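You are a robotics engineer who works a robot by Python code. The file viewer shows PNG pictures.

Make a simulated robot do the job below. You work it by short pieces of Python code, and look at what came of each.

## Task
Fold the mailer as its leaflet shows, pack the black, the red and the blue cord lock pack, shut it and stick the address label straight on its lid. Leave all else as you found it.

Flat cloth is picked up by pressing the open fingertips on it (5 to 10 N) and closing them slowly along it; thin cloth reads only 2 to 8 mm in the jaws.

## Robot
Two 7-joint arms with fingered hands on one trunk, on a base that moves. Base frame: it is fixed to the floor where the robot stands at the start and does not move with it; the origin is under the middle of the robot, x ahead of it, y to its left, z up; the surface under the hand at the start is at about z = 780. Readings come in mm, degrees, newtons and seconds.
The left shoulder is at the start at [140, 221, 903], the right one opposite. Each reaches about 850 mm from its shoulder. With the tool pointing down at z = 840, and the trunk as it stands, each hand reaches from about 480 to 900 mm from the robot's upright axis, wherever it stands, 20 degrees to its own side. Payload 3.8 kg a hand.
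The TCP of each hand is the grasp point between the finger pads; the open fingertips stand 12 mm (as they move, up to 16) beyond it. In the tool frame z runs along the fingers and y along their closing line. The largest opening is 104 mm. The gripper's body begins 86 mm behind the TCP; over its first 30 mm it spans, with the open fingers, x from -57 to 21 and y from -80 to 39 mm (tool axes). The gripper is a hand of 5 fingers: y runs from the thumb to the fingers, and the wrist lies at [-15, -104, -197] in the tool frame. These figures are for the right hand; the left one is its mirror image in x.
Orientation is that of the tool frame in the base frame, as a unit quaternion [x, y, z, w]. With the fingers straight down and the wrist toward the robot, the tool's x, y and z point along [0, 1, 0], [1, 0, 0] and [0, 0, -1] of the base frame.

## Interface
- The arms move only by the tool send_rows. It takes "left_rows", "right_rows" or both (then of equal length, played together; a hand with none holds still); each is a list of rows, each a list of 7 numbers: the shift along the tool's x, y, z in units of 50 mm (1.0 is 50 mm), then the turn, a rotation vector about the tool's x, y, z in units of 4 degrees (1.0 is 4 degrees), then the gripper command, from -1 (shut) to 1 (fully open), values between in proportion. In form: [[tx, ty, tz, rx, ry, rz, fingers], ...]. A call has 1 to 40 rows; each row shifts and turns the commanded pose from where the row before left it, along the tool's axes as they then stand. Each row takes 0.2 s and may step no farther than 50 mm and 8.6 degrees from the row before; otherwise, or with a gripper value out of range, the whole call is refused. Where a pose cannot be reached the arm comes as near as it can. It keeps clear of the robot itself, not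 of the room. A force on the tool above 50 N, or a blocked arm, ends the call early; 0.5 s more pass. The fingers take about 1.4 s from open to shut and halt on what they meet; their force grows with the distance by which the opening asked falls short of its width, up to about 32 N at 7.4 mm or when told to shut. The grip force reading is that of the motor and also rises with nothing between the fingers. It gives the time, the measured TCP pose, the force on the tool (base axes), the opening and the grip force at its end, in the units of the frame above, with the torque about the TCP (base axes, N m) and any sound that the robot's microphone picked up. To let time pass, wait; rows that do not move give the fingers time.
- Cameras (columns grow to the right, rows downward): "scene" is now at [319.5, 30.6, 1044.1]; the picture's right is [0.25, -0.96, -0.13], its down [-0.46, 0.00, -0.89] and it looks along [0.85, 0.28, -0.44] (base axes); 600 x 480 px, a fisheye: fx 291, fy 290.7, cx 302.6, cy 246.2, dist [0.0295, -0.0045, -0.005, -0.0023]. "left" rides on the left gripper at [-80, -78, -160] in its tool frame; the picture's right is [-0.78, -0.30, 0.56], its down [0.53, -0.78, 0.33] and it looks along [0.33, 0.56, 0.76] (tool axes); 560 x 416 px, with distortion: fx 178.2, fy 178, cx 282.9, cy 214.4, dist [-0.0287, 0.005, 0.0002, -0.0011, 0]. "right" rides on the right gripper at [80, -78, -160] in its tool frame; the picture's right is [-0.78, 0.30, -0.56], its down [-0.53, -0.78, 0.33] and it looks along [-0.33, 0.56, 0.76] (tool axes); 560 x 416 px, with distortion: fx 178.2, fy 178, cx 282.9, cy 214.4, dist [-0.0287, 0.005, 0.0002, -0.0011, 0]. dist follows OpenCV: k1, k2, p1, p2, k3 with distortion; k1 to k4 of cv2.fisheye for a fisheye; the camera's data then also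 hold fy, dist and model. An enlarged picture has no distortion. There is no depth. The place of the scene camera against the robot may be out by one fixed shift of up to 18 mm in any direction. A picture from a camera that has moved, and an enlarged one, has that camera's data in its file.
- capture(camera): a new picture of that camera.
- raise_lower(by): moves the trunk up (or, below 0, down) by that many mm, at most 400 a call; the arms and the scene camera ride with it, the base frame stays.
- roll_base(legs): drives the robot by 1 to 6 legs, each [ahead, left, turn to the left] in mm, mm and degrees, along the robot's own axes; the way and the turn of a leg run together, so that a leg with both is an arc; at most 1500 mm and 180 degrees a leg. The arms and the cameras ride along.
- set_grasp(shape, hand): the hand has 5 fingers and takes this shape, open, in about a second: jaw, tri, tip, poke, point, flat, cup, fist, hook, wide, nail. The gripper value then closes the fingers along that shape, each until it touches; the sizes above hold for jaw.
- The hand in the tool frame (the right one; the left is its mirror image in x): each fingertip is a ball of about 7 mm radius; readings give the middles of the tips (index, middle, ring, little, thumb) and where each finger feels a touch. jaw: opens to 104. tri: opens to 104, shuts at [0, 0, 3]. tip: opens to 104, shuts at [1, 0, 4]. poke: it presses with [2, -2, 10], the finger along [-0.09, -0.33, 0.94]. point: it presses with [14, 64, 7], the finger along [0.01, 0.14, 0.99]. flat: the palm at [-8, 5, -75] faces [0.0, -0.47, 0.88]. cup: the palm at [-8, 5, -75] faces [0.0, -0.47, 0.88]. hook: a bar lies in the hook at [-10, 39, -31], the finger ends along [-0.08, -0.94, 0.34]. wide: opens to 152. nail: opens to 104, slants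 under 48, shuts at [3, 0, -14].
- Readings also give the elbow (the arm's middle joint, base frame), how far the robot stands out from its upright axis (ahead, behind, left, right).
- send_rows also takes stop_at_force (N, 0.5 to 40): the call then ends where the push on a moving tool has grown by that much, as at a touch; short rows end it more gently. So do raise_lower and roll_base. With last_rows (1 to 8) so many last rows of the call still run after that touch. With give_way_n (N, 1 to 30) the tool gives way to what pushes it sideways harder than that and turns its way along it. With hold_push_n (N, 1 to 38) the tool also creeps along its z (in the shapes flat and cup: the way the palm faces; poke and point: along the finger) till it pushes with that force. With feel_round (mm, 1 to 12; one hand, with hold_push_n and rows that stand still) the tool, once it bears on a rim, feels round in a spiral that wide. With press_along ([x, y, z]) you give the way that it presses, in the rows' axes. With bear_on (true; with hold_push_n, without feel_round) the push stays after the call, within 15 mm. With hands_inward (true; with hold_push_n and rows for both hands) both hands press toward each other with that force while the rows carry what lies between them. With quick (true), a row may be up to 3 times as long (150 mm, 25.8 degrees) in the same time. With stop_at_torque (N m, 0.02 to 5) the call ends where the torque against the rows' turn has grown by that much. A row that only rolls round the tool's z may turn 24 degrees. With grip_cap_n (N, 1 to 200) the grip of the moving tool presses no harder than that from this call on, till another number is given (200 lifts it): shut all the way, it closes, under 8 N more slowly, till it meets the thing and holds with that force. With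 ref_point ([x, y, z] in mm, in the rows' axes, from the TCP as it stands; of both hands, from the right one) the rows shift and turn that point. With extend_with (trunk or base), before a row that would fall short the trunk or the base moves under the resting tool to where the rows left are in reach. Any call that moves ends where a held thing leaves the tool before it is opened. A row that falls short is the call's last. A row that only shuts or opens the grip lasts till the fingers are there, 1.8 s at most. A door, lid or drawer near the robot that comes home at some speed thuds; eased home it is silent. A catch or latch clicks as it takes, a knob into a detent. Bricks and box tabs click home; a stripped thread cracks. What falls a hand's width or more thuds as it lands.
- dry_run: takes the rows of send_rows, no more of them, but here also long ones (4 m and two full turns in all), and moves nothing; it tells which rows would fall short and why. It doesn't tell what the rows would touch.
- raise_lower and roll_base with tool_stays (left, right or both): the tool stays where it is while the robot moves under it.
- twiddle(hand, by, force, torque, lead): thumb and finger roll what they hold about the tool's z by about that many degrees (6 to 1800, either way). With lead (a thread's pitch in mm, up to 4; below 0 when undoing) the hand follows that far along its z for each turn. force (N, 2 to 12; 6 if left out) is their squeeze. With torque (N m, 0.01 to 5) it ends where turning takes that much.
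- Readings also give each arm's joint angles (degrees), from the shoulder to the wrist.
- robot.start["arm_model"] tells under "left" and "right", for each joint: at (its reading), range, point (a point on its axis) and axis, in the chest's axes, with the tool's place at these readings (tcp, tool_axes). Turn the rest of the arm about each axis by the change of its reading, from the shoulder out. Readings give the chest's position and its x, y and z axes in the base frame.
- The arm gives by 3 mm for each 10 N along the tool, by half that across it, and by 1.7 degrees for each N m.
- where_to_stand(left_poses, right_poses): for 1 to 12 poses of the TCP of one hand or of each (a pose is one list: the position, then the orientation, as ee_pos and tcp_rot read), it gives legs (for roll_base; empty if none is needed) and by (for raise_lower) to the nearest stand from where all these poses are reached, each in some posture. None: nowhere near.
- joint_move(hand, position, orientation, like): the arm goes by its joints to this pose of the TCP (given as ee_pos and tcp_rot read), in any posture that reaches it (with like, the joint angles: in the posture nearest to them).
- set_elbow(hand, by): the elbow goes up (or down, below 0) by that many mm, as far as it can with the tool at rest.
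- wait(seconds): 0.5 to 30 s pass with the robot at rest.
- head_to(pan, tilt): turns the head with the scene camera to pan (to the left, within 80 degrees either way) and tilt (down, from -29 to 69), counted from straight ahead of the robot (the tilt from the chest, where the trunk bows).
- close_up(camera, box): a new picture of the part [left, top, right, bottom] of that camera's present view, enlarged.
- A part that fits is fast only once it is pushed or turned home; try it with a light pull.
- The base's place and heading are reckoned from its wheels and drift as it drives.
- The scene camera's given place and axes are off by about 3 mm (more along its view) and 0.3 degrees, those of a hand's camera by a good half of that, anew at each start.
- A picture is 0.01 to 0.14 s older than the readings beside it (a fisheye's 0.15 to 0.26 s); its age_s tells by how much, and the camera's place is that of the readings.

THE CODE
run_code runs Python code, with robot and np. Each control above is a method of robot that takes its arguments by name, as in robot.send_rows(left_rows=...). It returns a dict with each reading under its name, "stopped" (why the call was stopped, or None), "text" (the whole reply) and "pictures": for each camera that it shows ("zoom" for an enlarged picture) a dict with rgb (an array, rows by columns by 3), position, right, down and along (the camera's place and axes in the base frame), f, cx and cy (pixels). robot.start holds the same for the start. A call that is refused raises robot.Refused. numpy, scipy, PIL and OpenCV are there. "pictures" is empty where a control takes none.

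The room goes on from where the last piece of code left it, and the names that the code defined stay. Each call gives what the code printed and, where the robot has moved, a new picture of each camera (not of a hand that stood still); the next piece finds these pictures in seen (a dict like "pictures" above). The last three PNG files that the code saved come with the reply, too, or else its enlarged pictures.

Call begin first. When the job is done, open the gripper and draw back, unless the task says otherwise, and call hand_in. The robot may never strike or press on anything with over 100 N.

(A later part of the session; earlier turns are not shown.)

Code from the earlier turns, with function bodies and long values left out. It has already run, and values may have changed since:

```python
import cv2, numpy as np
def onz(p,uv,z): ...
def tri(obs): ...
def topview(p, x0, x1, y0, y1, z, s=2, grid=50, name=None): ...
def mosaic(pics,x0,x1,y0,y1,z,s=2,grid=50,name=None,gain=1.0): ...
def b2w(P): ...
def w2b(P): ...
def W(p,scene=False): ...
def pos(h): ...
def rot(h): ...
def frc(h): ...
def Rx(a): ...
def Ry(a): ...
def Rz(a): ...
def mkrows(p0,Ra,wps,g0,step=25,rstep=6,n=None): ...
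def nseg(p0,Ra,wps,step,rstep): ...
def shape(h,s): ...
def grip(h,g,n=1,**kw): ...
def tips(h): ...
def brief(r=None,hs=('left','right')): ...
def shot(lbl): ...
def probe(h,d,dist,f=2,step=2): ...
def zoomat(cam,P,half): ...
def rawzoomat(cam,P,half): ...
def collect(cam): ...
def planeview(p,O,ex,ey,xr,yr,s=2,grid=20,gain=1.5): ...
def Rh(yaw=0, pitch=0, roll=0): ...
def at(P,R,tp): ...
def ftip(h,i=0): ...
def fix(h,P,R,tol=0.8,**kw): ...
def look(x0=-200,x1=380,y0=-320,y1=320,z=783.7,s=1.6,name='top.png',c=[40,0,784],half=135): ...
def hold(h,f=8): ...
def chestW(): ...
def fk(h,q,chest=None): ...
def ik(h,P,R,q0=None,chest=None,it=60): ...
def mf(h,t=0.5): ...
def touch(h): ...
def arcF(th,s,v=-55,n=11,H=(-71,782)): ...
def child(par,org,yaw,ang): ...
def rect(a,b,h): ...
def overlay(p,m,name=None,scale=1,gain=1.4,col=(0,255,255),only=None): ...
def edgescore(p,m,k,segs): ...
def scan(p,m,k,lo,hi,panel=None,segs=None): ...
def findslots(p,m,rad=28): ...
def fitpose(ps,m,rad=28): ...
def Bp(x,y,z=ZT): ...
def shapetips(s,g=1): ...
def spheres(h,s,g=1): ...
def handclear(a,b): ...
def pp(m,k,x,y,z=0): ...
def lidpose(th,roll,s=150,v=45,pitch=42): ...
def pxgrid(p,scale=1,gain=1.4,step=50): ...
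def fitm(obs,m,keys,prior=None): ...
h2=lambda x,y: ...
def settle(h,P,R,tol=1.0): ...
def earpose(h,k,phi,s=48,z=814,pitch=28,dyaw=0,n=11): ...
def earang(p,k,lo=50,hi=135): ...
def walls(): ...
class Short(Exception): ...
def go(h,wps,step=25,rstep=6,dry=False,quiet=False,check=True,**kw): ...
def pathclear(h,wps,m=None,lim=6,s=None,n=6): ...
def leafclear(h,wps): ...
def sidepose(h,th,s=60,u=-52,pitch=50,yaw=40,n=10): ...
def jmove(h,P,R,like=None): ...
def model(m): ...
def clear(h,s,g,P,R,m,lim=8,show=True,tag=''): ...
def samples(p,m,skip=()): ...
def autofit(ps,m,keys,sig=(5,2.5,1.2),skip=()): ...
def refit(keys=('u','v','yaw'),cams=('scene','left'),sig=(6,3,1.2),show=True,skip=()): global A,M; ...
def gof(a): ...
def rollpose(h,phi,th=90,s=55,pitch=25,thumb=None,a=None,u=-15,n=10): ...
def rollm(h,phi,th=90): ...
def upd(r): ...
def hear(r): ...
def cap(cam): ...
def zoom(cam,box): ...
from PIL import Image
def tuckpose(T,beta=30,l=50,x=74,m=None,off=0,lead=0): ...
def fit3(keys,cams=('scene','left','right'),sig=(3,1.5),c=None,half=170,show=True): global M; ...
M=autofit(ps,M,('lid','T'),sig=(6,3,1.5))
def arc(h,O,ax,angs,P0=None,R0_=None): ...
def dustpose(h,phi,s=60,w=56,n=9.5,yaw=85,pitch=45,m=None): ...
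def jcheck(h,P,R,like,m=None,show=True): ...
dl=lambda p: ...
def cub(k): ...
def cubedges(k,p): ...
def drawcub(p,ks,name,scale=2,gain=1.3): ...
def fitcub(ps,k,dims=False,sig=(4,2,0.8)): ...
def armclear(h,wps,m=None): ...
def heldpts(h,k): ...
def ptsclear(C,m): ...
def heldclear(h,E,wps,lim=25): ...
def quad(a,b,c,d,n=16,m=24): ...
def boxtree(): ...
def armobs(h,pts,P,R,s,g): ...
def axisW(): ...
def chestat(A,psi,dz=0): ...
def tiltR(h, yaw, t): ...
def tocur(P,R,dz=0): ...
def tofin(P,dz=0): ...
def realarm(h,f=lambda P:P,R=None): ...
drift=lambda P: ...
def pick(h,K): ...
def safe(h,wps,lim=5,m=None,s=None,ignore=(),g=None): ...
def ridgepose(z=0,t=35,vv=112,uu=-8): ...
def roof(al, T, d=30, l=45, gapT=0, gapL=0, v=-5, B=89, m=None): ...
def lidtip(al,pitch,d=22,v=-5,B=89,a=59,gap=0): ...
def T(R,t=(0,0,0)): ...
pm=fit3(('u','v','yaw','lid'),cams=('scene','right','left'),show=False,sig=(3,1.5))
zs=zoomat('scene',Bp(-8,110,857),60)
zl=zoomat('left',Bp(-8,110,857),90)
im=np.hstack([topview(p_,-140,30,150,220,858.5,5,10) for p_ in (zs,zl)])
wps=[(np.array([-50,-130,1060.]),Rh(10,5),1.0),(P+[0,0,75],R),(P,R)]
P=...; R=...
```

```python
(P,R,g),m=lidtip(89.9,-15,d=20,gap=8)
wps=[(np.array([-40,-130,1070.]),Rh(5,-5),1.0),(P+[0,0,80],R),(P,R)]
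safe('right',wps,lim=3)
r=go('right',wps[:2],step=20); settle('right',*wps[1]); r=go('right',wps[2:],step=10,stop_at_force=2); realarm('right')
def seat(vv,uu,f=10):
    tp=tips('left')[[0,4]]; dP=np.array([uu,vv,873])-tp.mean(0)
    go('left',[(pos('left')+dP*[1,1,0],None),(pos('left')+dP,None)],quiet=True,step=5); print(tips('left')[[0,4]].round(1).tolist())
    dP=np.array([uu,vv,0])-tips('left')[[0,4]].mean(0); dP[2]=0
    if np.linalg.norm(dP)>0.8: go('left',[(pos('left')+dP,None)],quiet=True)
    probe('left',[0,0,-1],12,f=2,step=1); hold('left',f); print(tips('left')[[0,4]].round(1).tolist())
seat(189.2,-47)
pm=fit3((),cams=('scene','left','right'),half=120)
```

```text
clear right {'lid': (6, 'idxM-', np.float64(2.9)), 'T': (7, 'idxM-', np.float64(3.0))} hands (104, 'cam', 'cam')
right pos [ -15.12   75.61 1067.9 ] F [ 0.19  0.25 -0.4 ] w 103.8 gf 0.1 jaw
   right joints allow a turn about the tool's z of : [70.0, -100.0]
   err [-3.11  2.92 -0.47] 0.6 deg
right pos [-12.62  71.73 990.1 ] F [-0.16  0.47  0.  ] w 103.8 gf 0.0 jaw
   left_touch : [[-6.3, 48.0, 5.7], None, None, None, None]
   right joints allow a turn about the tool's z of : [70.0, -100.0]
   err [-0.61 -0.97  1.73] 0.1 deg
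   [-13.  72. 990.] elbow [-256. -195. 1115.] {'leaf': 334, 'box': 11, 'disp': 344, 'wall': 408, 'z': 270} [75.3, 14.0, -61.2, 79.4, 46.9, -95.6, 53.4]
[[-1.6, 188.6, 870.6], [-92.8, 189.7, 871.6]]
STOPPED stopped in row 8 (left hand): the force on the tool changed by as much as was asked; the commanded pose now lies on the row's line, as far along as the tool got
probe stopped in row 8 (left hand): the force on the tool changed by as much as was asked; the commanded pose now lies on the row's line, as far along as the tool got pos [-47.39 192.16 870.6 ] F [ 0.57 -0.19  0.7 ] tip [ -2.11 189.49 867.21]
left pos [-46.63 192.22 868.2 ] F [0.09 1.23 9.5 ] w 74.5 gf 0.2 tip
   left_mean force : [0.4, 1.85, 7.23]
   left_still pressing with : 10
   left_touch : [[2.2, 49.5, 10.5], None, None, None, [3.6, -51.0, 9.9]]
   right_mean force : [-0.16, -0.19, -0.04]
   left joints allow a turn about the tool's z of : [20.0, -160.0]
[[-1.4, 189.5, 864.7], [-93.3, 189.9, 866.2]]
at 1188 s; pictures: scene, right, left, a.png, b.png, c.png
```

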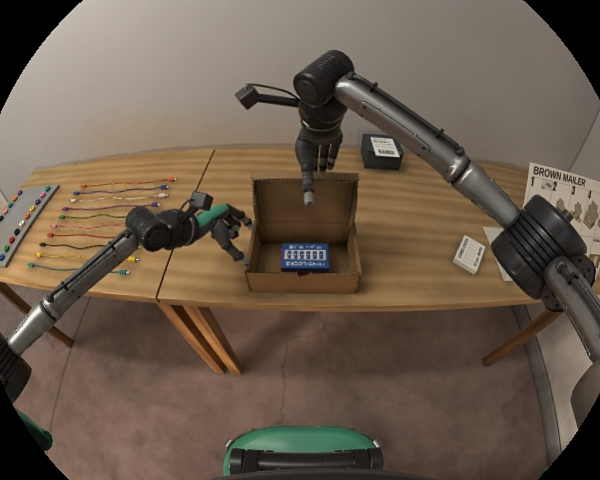

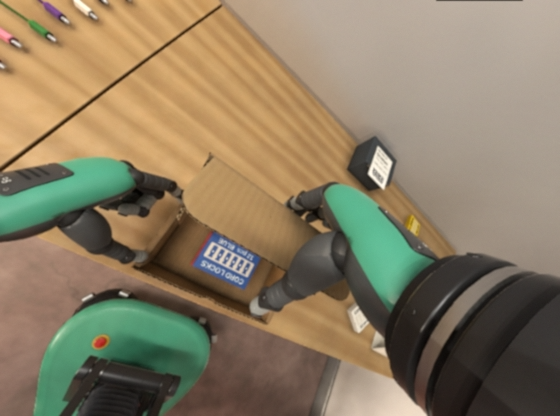

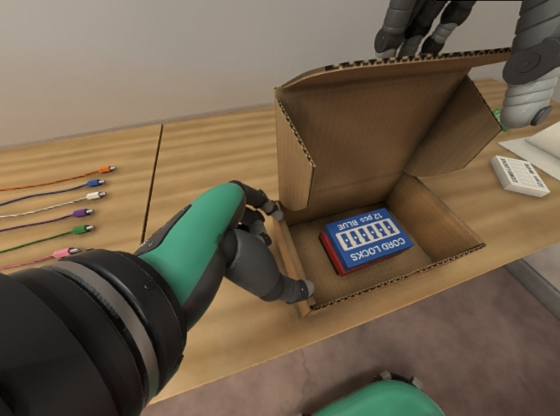

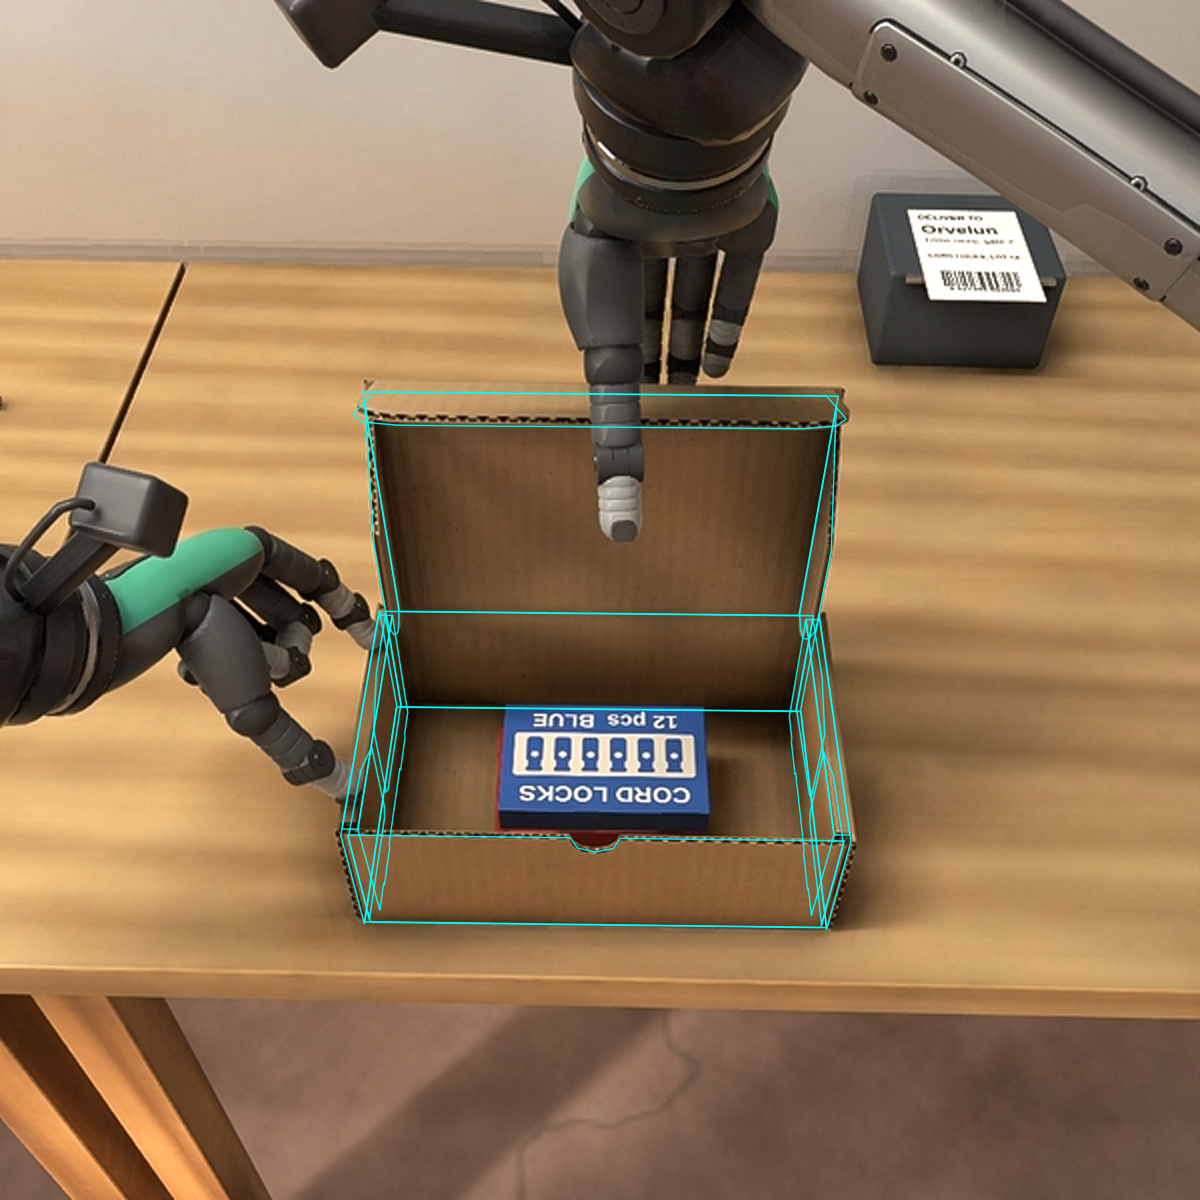

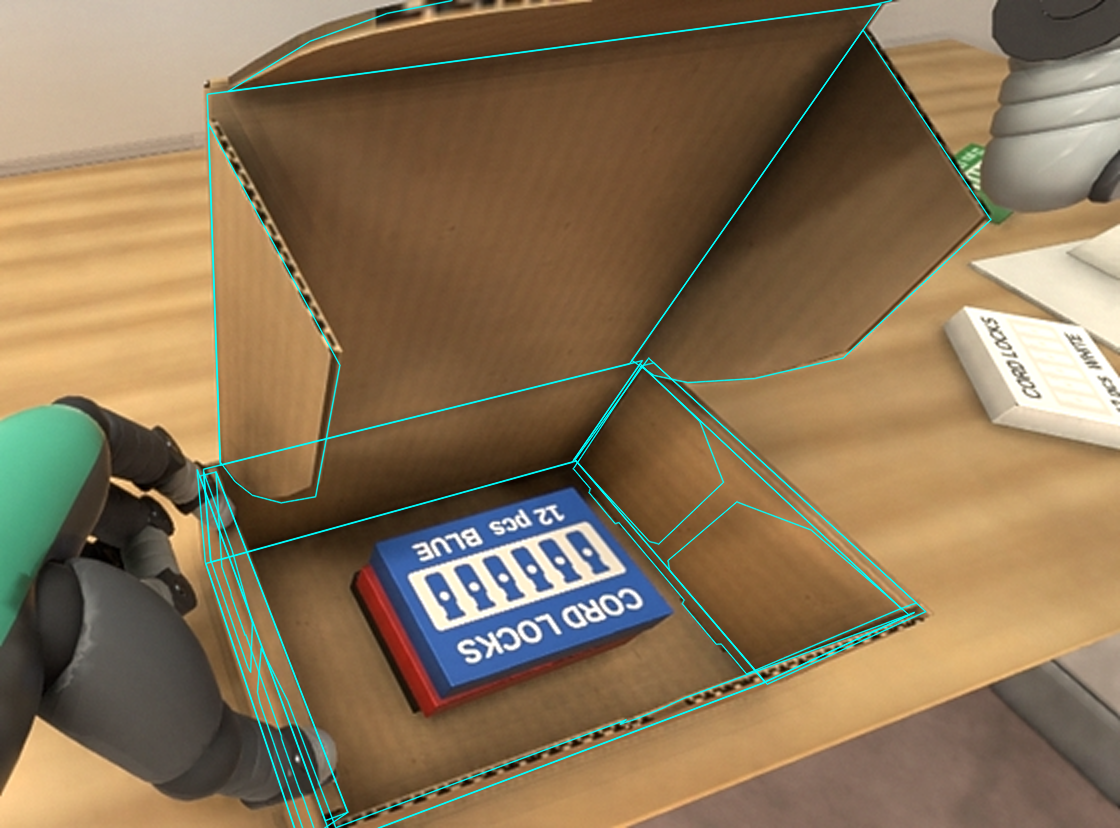

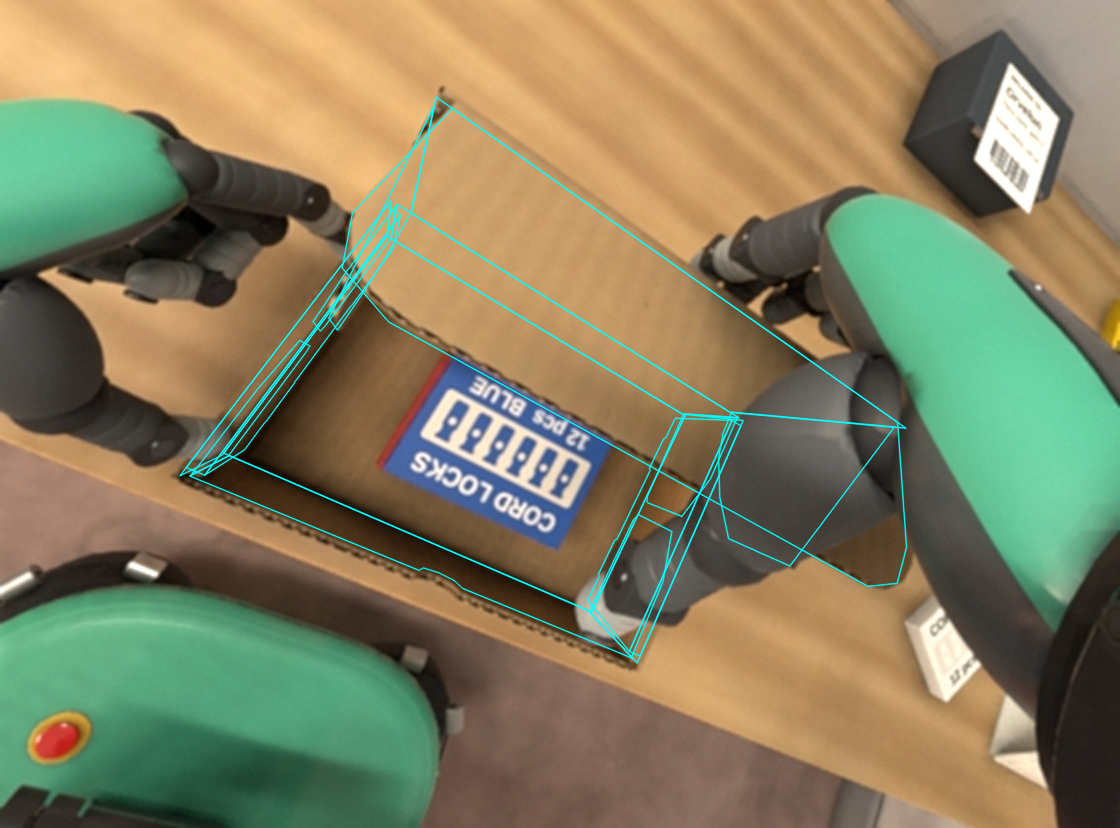

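```python
import inspect
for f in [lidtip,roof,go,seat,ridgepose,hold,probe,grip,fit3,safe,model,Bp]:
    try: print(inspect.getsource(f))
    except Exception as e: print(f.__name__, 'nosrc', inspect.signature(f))
print(M)
brief('left');brief('right')
```

```text
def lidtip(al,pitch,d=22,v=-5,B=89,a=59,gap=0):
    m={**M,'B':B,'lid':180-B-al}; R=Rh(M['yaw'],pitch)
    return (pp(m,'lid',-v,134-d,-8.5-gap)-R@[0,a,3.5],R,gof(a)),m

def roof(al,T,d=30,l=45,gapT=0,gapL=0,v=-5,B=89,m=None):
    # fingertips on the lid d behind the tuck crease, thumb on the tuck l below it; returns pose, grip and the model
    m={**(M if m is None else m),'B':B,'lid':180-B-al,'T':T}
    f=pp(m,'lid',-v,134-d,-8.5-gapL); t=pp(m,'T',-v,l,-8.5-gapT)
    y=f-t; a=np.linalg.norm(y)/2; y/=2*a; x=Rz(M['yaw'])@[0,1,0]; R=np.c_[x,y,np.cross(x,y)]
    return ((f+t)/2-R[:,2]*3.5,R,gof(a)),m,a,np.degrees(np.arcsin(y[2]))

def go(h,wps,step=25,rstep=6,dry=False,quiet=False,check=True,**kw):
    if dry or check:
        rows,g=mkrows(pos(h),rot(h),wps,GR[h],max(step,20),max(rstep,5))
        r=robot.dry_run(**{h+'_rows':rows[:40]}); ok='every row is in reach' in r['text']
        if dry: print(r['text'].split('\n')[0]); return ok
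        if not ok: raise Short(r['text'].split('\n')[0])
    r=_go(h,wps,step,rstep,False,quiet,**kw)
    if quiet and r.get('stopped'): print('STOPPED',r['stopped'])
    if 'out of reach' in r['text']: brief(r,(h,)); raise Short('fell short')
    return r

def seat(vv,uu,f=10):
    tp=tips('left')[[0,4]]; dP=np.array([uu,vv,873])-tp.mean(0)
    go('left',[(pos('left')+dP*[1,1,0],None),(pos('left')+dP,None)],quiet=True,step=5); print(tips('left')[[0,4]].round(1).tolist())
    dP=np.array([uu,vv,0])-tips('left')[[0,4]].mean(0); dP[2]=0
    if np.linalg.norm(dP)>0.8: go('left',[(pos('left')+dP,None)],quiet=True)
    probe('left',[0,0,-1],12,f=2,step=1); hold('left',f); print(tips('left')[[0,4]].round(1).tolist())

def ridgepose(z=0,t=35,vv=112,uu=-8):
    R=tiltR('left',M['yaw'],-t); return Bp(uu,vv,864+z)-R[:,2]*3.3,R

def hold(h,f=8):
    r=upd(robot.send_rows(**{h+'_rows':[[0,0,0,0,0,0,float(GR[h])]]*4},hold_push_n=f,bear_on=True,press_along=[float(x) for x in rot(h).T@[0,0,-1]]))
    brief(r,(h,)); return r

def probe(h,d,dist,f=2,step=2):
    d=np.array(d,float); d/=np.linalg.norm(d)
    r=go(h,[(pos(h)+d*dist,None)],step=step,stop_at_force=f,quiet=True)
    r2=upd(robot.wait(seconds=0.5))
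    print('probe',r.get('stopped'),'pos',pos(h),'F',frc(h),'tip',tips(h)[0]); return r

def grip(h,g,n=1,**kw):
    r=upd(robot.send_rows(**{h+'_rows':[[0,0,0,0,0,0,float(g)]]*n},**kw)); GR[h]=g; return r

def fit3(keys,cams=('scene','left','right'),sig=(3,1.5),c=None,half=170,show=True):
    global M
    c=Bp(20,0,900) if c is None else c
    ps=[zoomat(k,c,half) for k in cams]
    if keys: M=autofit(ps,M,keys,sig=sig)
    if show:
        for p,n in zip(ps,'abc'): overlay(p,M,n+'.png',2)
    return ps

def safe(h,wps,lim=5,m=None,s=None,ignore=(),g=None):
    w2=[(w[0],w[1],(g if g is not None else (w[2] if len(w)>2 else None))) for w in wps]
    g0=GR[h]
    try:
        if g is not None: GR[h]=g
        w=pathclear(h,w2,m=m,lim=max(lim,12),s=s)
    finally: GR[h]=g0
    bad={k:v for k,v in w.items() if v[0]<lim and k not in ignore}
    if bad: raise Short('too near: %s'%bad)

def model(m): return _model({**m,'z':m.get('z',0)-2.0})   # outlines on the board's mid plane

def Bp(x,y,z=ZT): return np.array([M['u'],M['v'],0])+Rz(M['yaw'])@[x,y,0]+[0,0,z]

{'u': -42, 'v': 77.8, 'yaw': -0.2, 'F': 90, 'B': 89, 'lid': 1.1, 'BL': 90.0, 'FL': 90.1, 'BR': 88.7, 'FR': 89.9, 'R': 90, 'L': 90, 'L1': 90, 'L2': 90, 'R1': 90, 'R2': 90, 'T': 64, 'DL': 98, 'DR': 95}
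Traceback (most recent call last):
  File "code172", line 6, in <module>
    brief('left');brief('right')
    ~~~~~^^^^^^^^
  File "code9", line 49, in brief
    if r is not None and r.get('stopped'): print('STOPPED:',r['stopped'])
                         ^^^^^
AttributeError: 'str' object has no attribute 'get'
at 1188 s; pictures: none, as the robot has not moved
```

```python
r=upd(robot.wait(seconds=0.5)); brief(r)
ps=fit3(None)
```

```text
left pos [-46.59 192.   868.5 ] F [ 0.82  1.83 10.  ] w 75.8 gf 0.0 tip
right pos [-13.06  70.71 989.3 ] F [-0.38  0.76  0.4 ] w 103.8 gf 0.1 jaw
   left_mean force : [-0.21, 1.7, 9.41]
   left_still pressing with : 10
   left_touch : [[4.4, 50.4, 10.1], None, None, None, [4.8, -50.9, 11.1]]
   right_mean force : [0.06, -0.08, 0.26]
at 1189 s; pictures: scene, a.png, b.png, c.png
```

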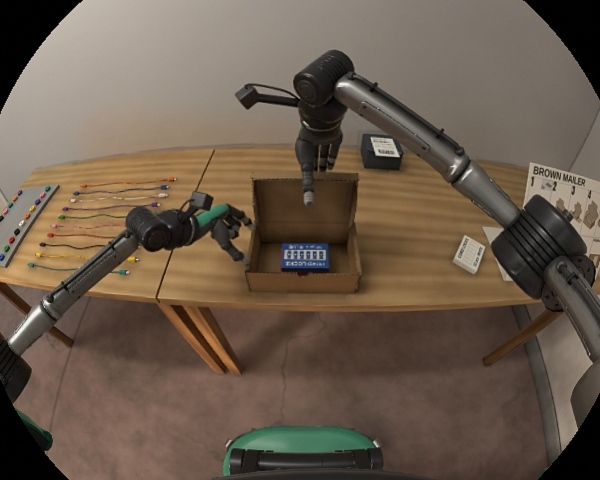

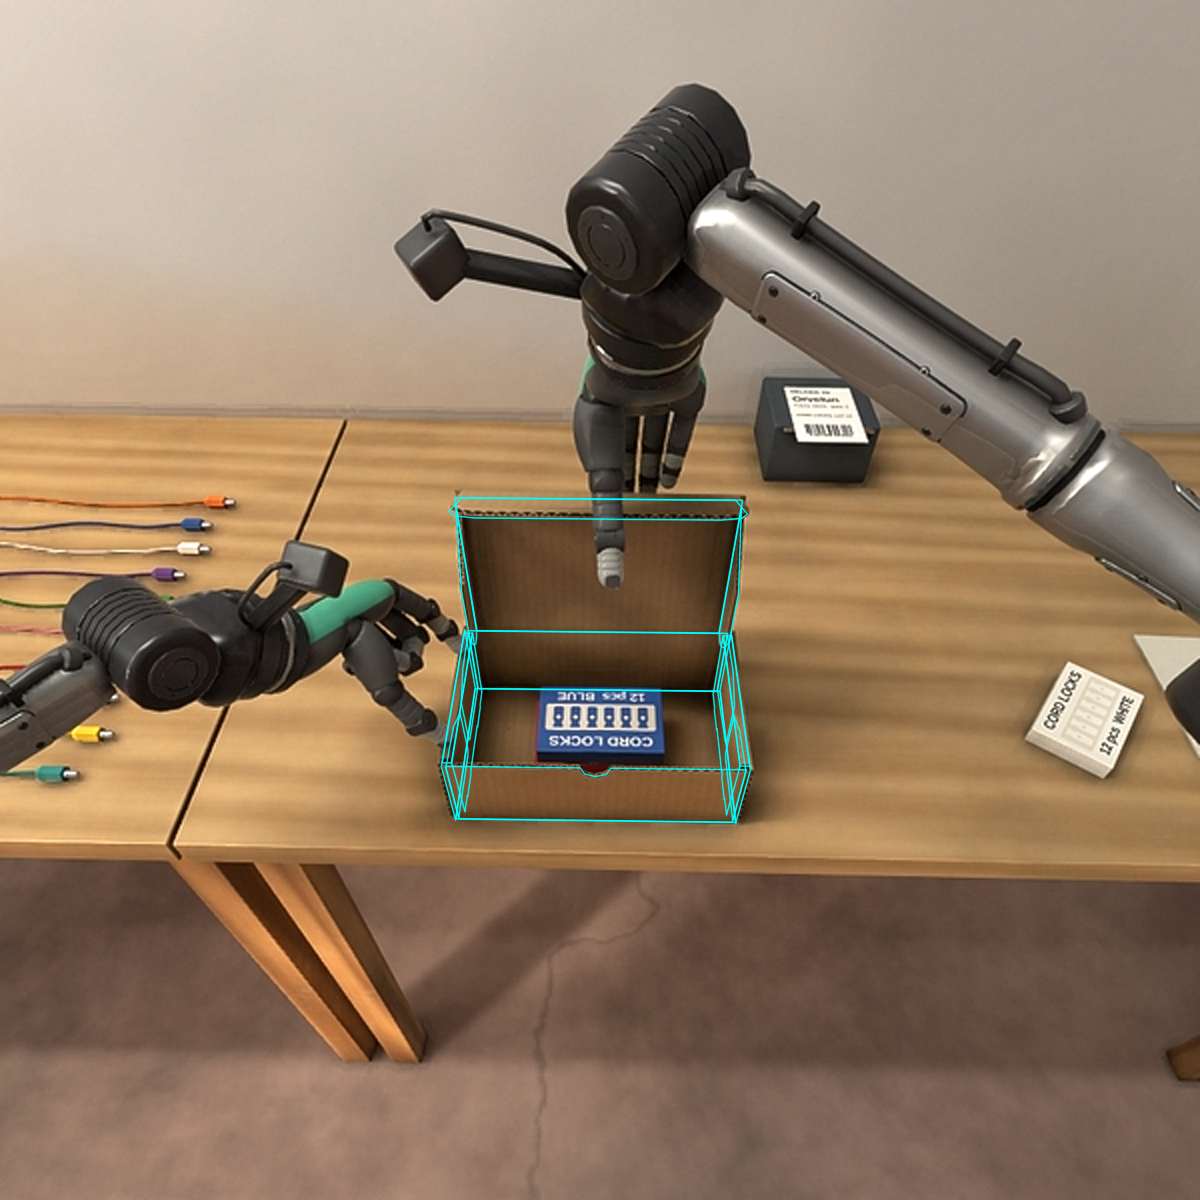

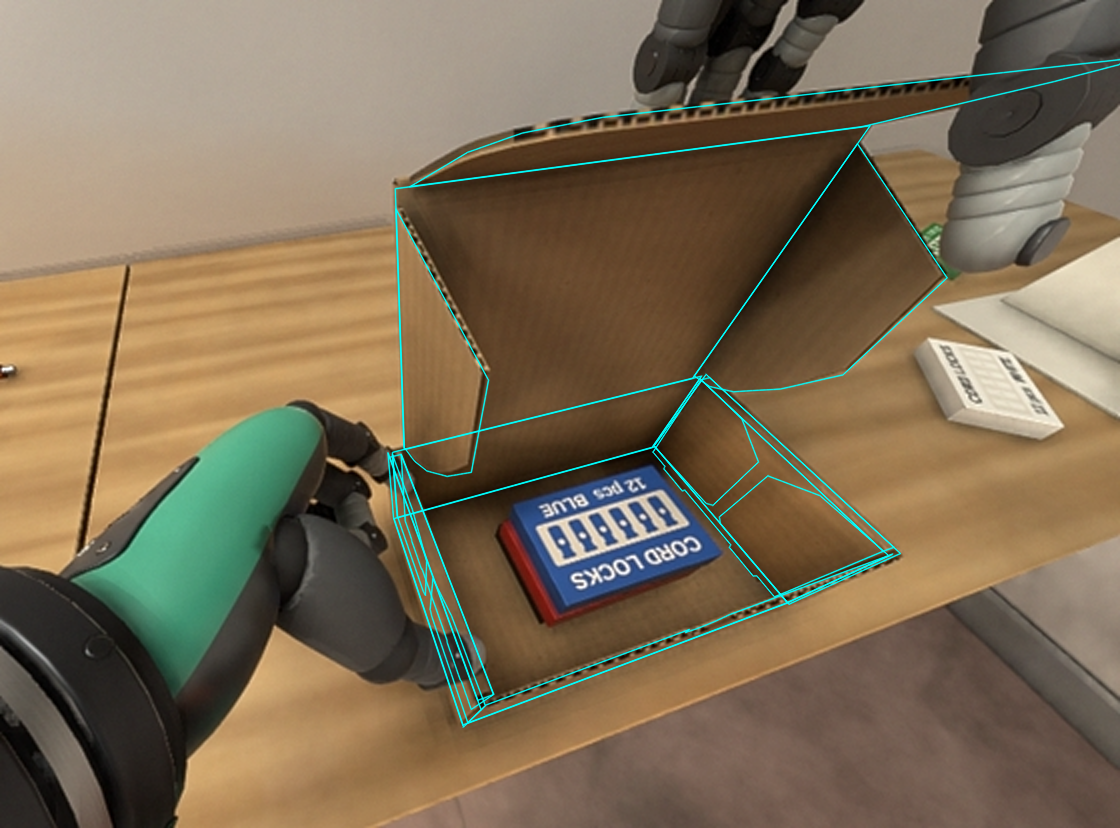

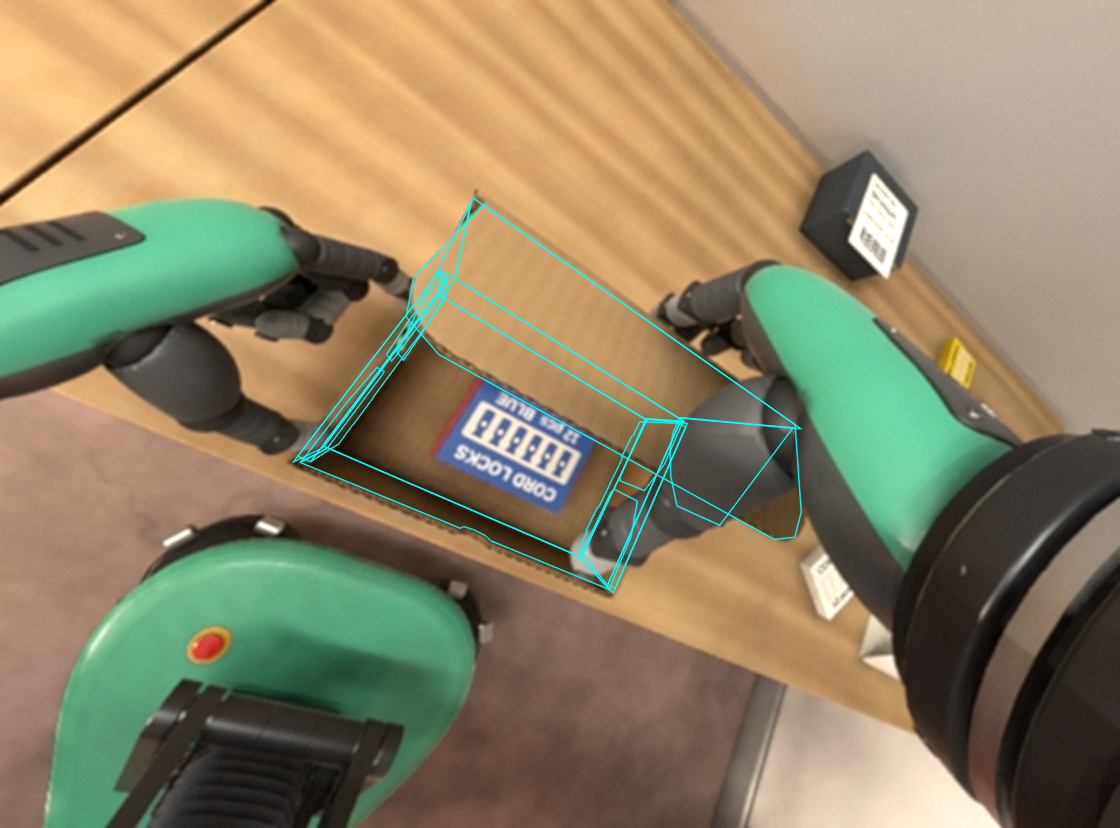

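```python
def ph1(al):
    t=(90-al)/48; return lidtip(al,-15+15*t,d=20+8*t)
w=[ph1(a)[0] for a in (90,85,80,75,70,66,62)]
for a in (90,80,70,62):
    (P,R,g),m=ph1(a); clear('right','jaw',g,P,R,m,lim=15,tag=str(a))
r=go('right',w,step=8,rstep=3,stop_at_force=10); brief(r)
M0=dict(M); M=ph1(62)[1]
ps=fit3(None)
```

```text
90 lid:idxM- -2 T:idxM- -1
80 lid:midT- -1 T:idxM- 1
70 lid:midT- -1 T:idxM- 4
62 lid:midT- -1 T:idxM- 7
right pos [-75.08  72.16 966.  ] F [ 1.83 -0.82  2.1 ] w 101.8 gf 0.0 jaw
   left_still pressing with : 10
   left_touch : [None, None, None, None, [3.7, -50.8, 10.8]]
   right_touch : [[6.2, 54.2, 4.9], [-10.4, 53.0, 6.3], None, None, None]
   right joints allow a turn about the tool's z of : [120.0, -150.0]
   err [-0.76 -0.75 -0.12] 0.3 deg
left pos [-47.67 192.57 868.4 ] F [-0.41  1.93  8.2 ] w 78.7 gf 0.0 tip
right pos [-75.08  72.16 966.  ] F [ 1.83 -0.82  2.1 ] w 101.8 gf 0.0 jaw
   left_still pressing with : 10
   left_touch : [None, None, None, None, [3.7, -50.8, 10.8]]
   right_touch : [[6.2, 54.2, 4.9], [-10.4, 53.0, 6.3], None, None, None]
   right joints allow a turn about the tool's z of : [120.0, -150.0]
at 1192 s; pictures: scene, right, left, a.png, b.png, c.png
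```

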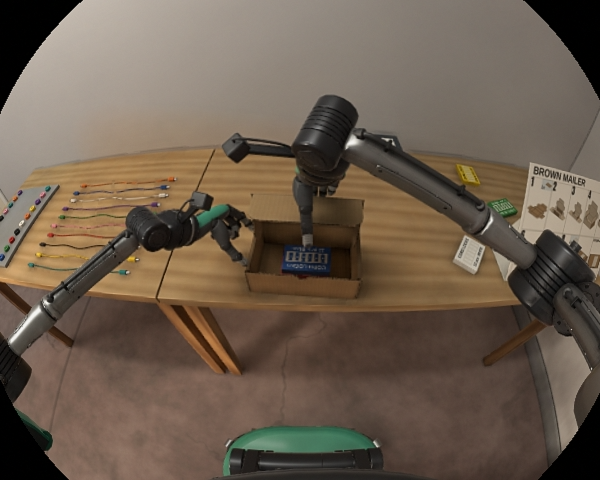

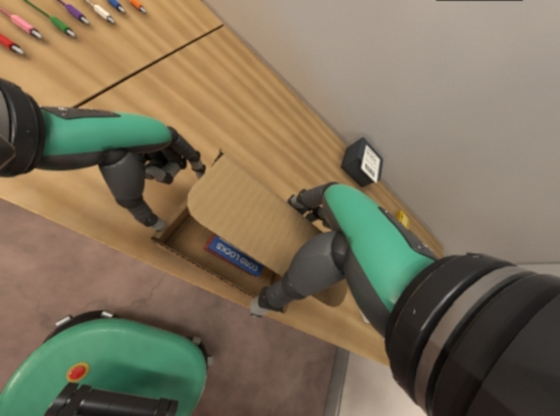

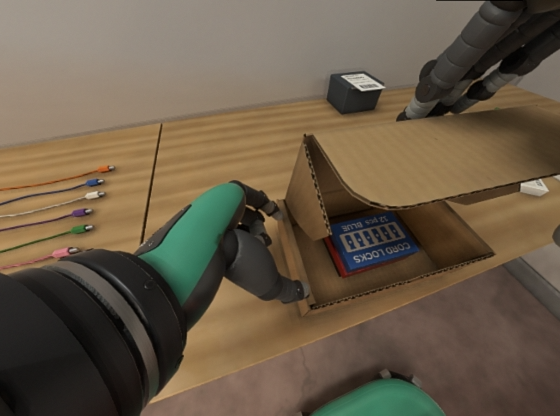

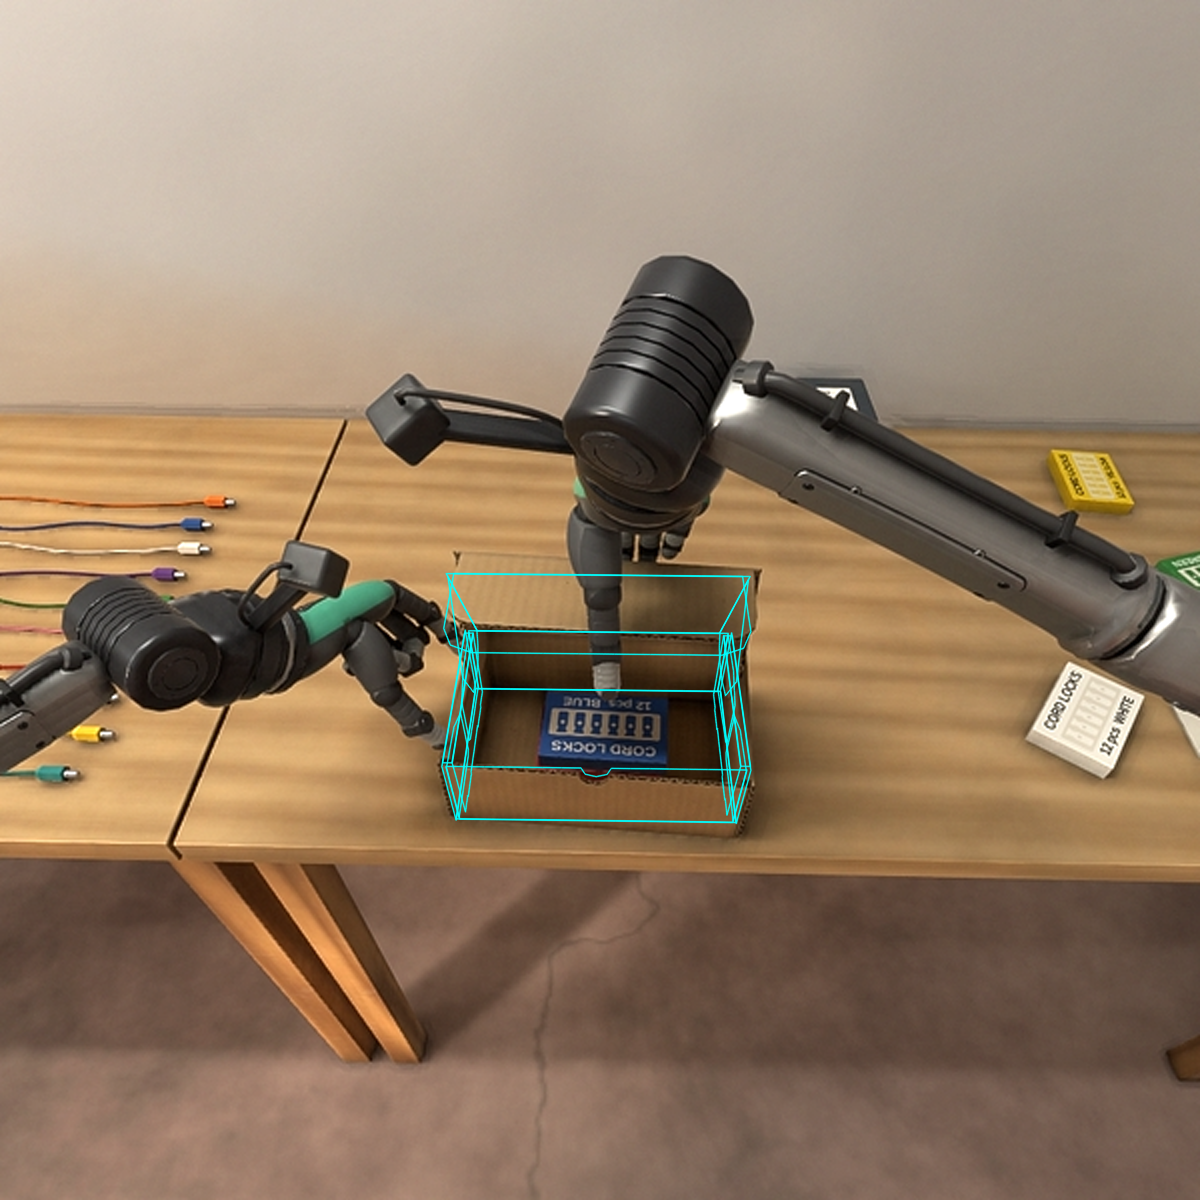

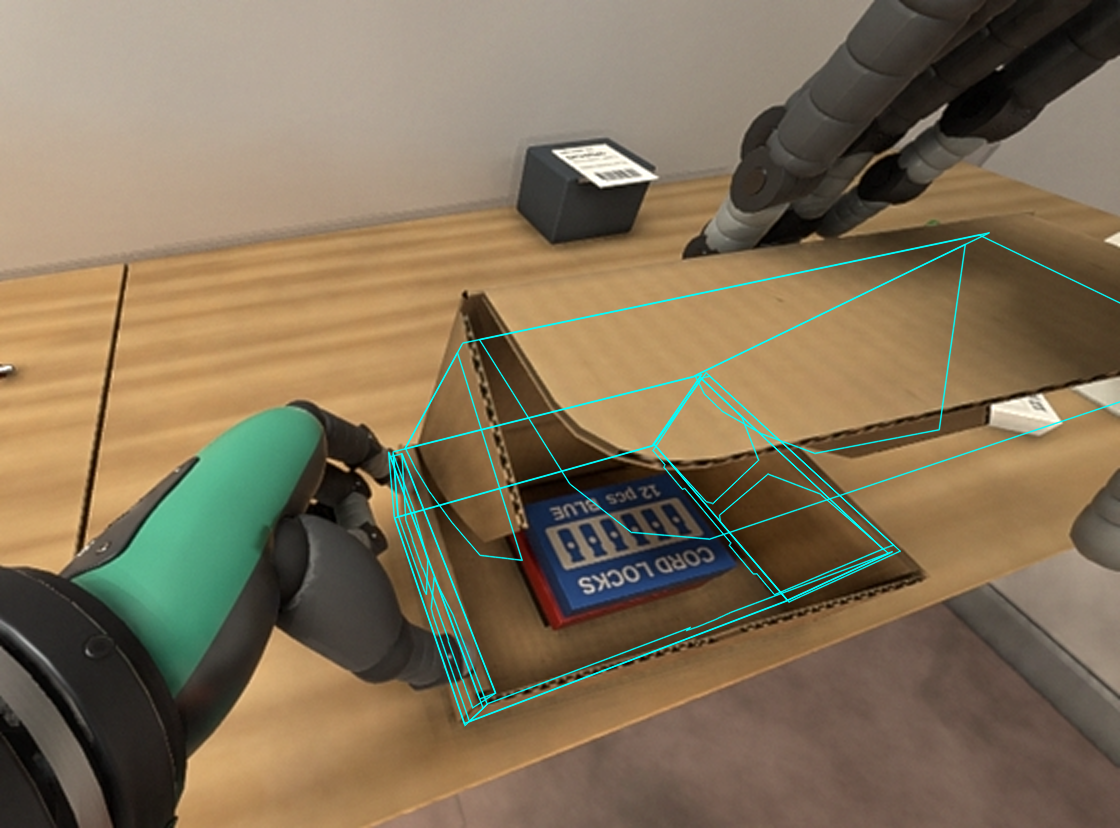

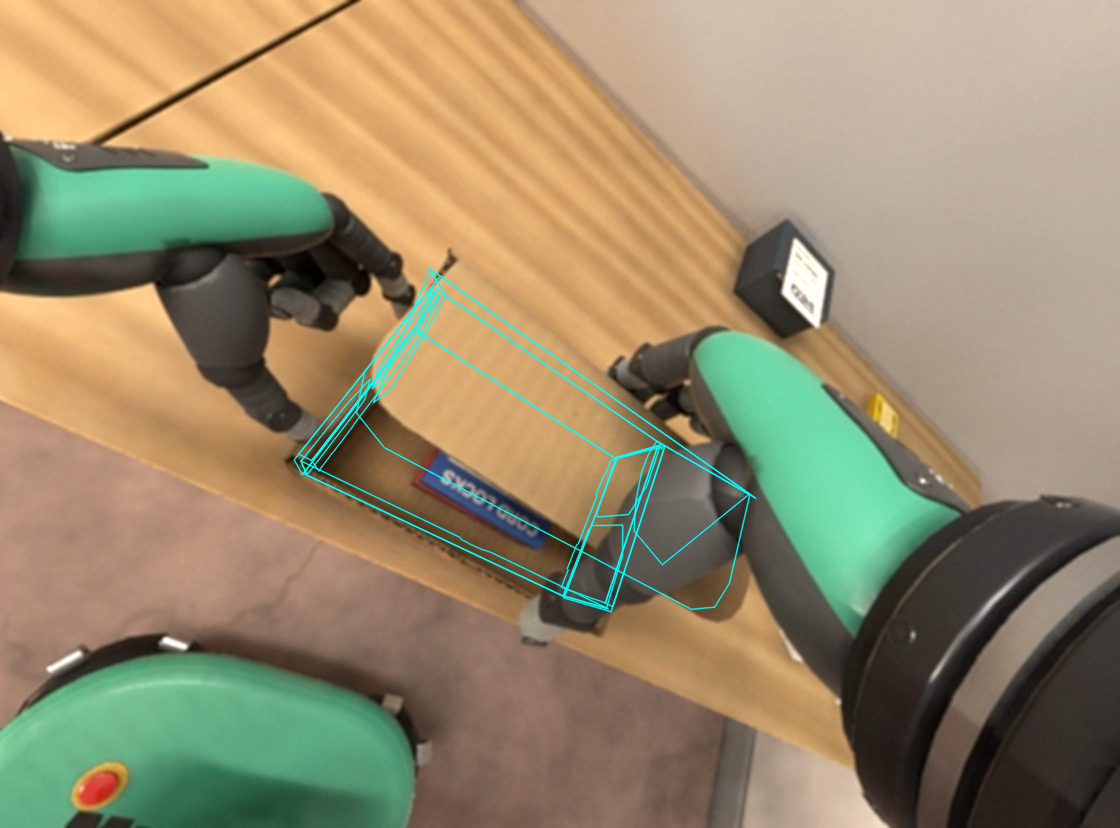

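```python
print(tips('left').round(1), tips('right').round(1))
M=dict(M); M.update(yaw=-3.5,u=-48,v=76,lid=22,pitch=0,roll=0)
M=autofit(ps,M,['u','v','yaw','lid','pitch','roll','T'],sig=(6,4,2,1.5))
for p,n in zip(ps,'abc'): overlay(p,M,n+'.png',2)
print(M)
```

```text
[[ -2.4 189.8 864.7]
 [-50.9 226.8 902. ]
 [-53.8 245.2 899.6]
 [-54.  258.5 898.4]
 [-93.5 194.4 864.4]] [[ -17.1   77.9  957.2]
 [ -16.1   61.1  955.4]
 [ -15.8   43.1  960.4]
 [ -19.4   29.7  978.4]
 [-135.6   72.1  970.3]]
{'u': -49.5, 'v': 76.3, 'yaw': -4.4, 'lid': 25.1, 'pitch': 0.0, 'roll': 0.0, 'T': 57.0} score 0.056
{'u': -49.5, 'v': 76.3, 'yaw': -4.4, 'F': 90, 'B': 89, 'lid': 25.1, 'BL': 90.0, 'FL': 90.1, 'BR': 88.7, 'FR': 89.9, 'R': 90, 'L': 90, 'L1': 90, 'L2': 90, 'R1': 90, 'R2': 90, 'T': 57.0, 'DL': 98, 'DR': 95, 'pitch': 0.0, 'roll': 0.0}
at 1192 s; pictures: a.png, b.png, c.png
```

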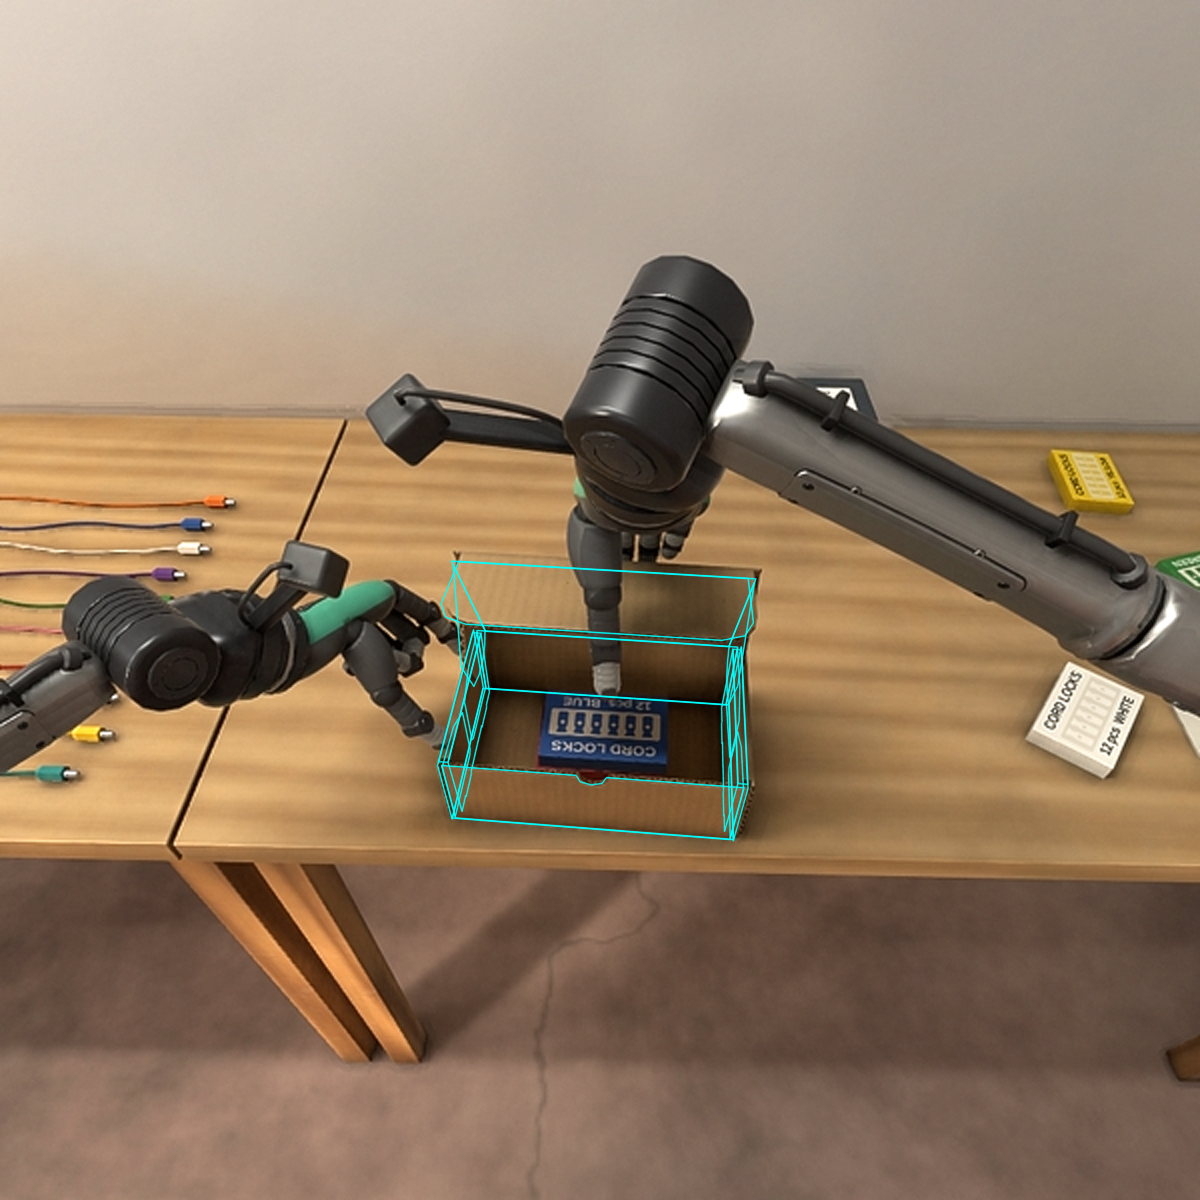

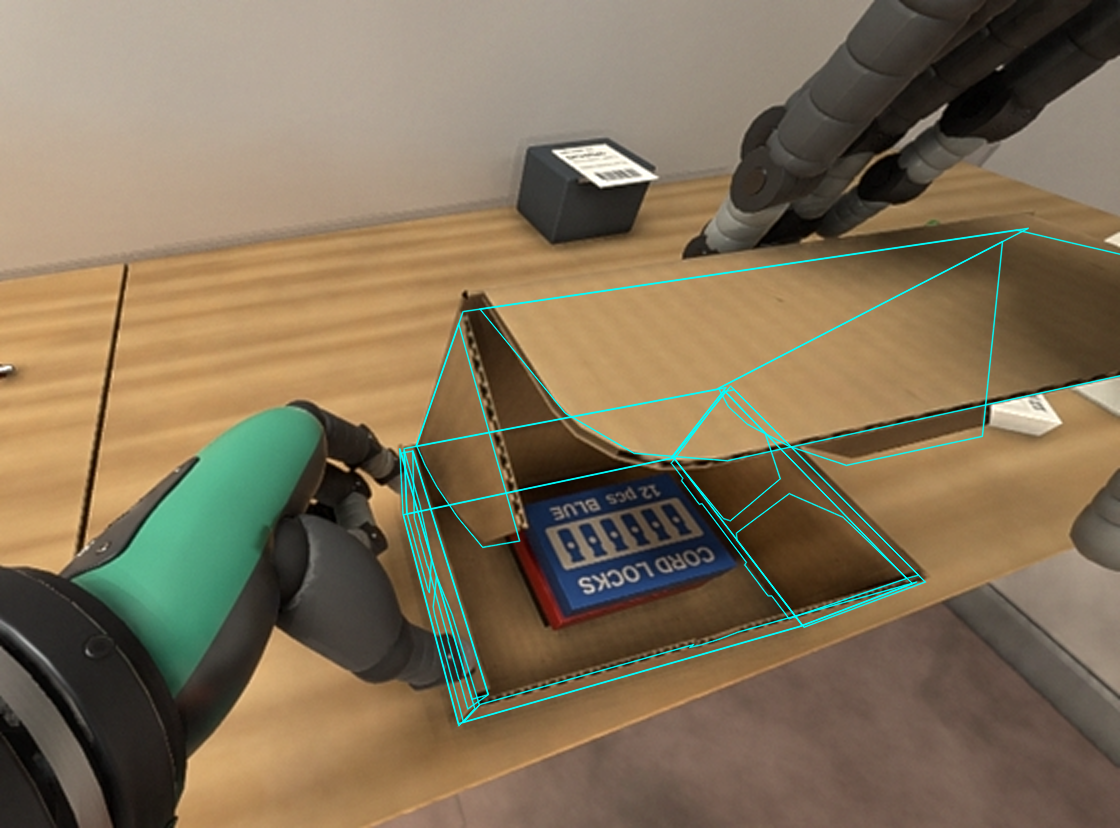

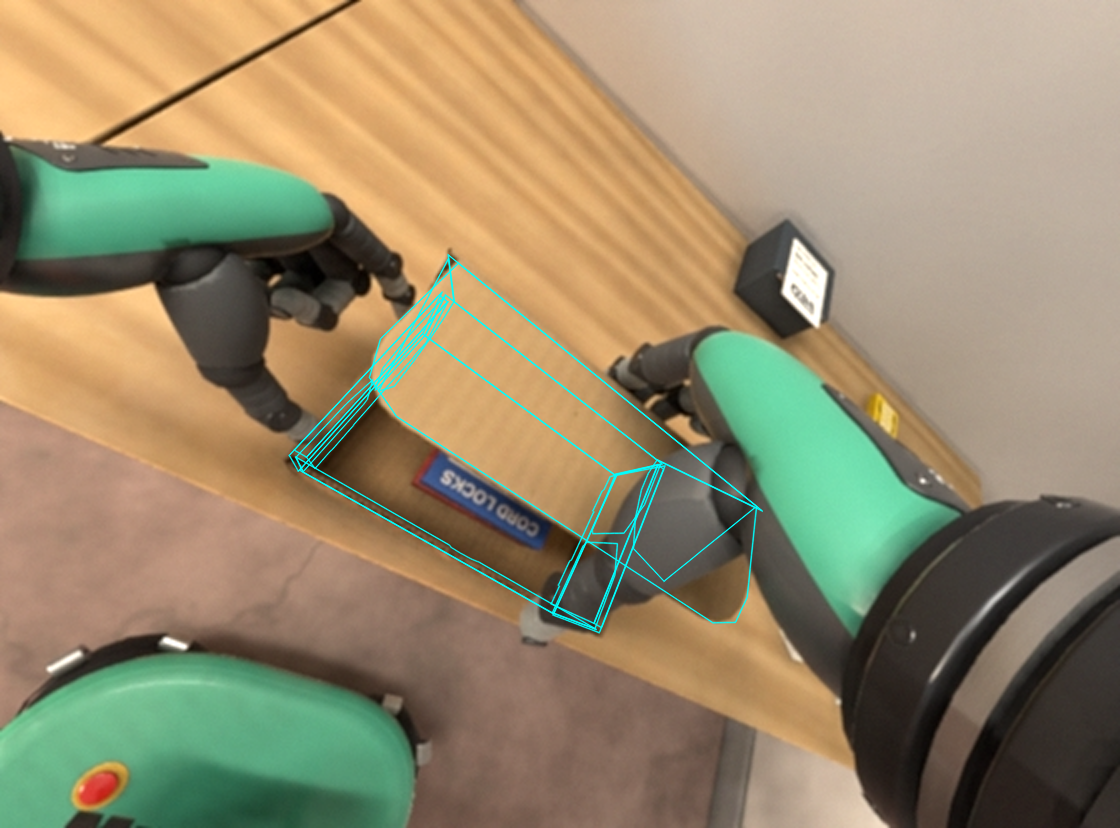

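```python
z1=zoomat('scene',Bp(0,-100,850),55); Image.fromarray(np.clip(z1['rgb']*1.5,0,255).astype(np.uint8)).save('a.png')
z2=zoomat('scene',Bp(0,100,850),55); Image.fromarray(np.clip(z2['rgb']*1.5,0,255).astype(np.uint8)).save('b.png')
z3=zoomat('left',Bp(0,110,860),80); Image.fromarray(np.clip(z3['rgb']*1.5,0,255).astype(np.uint8)).save('c.png')
```

```text
at 1192 s; pictures: a.png, b.png, c.png
```

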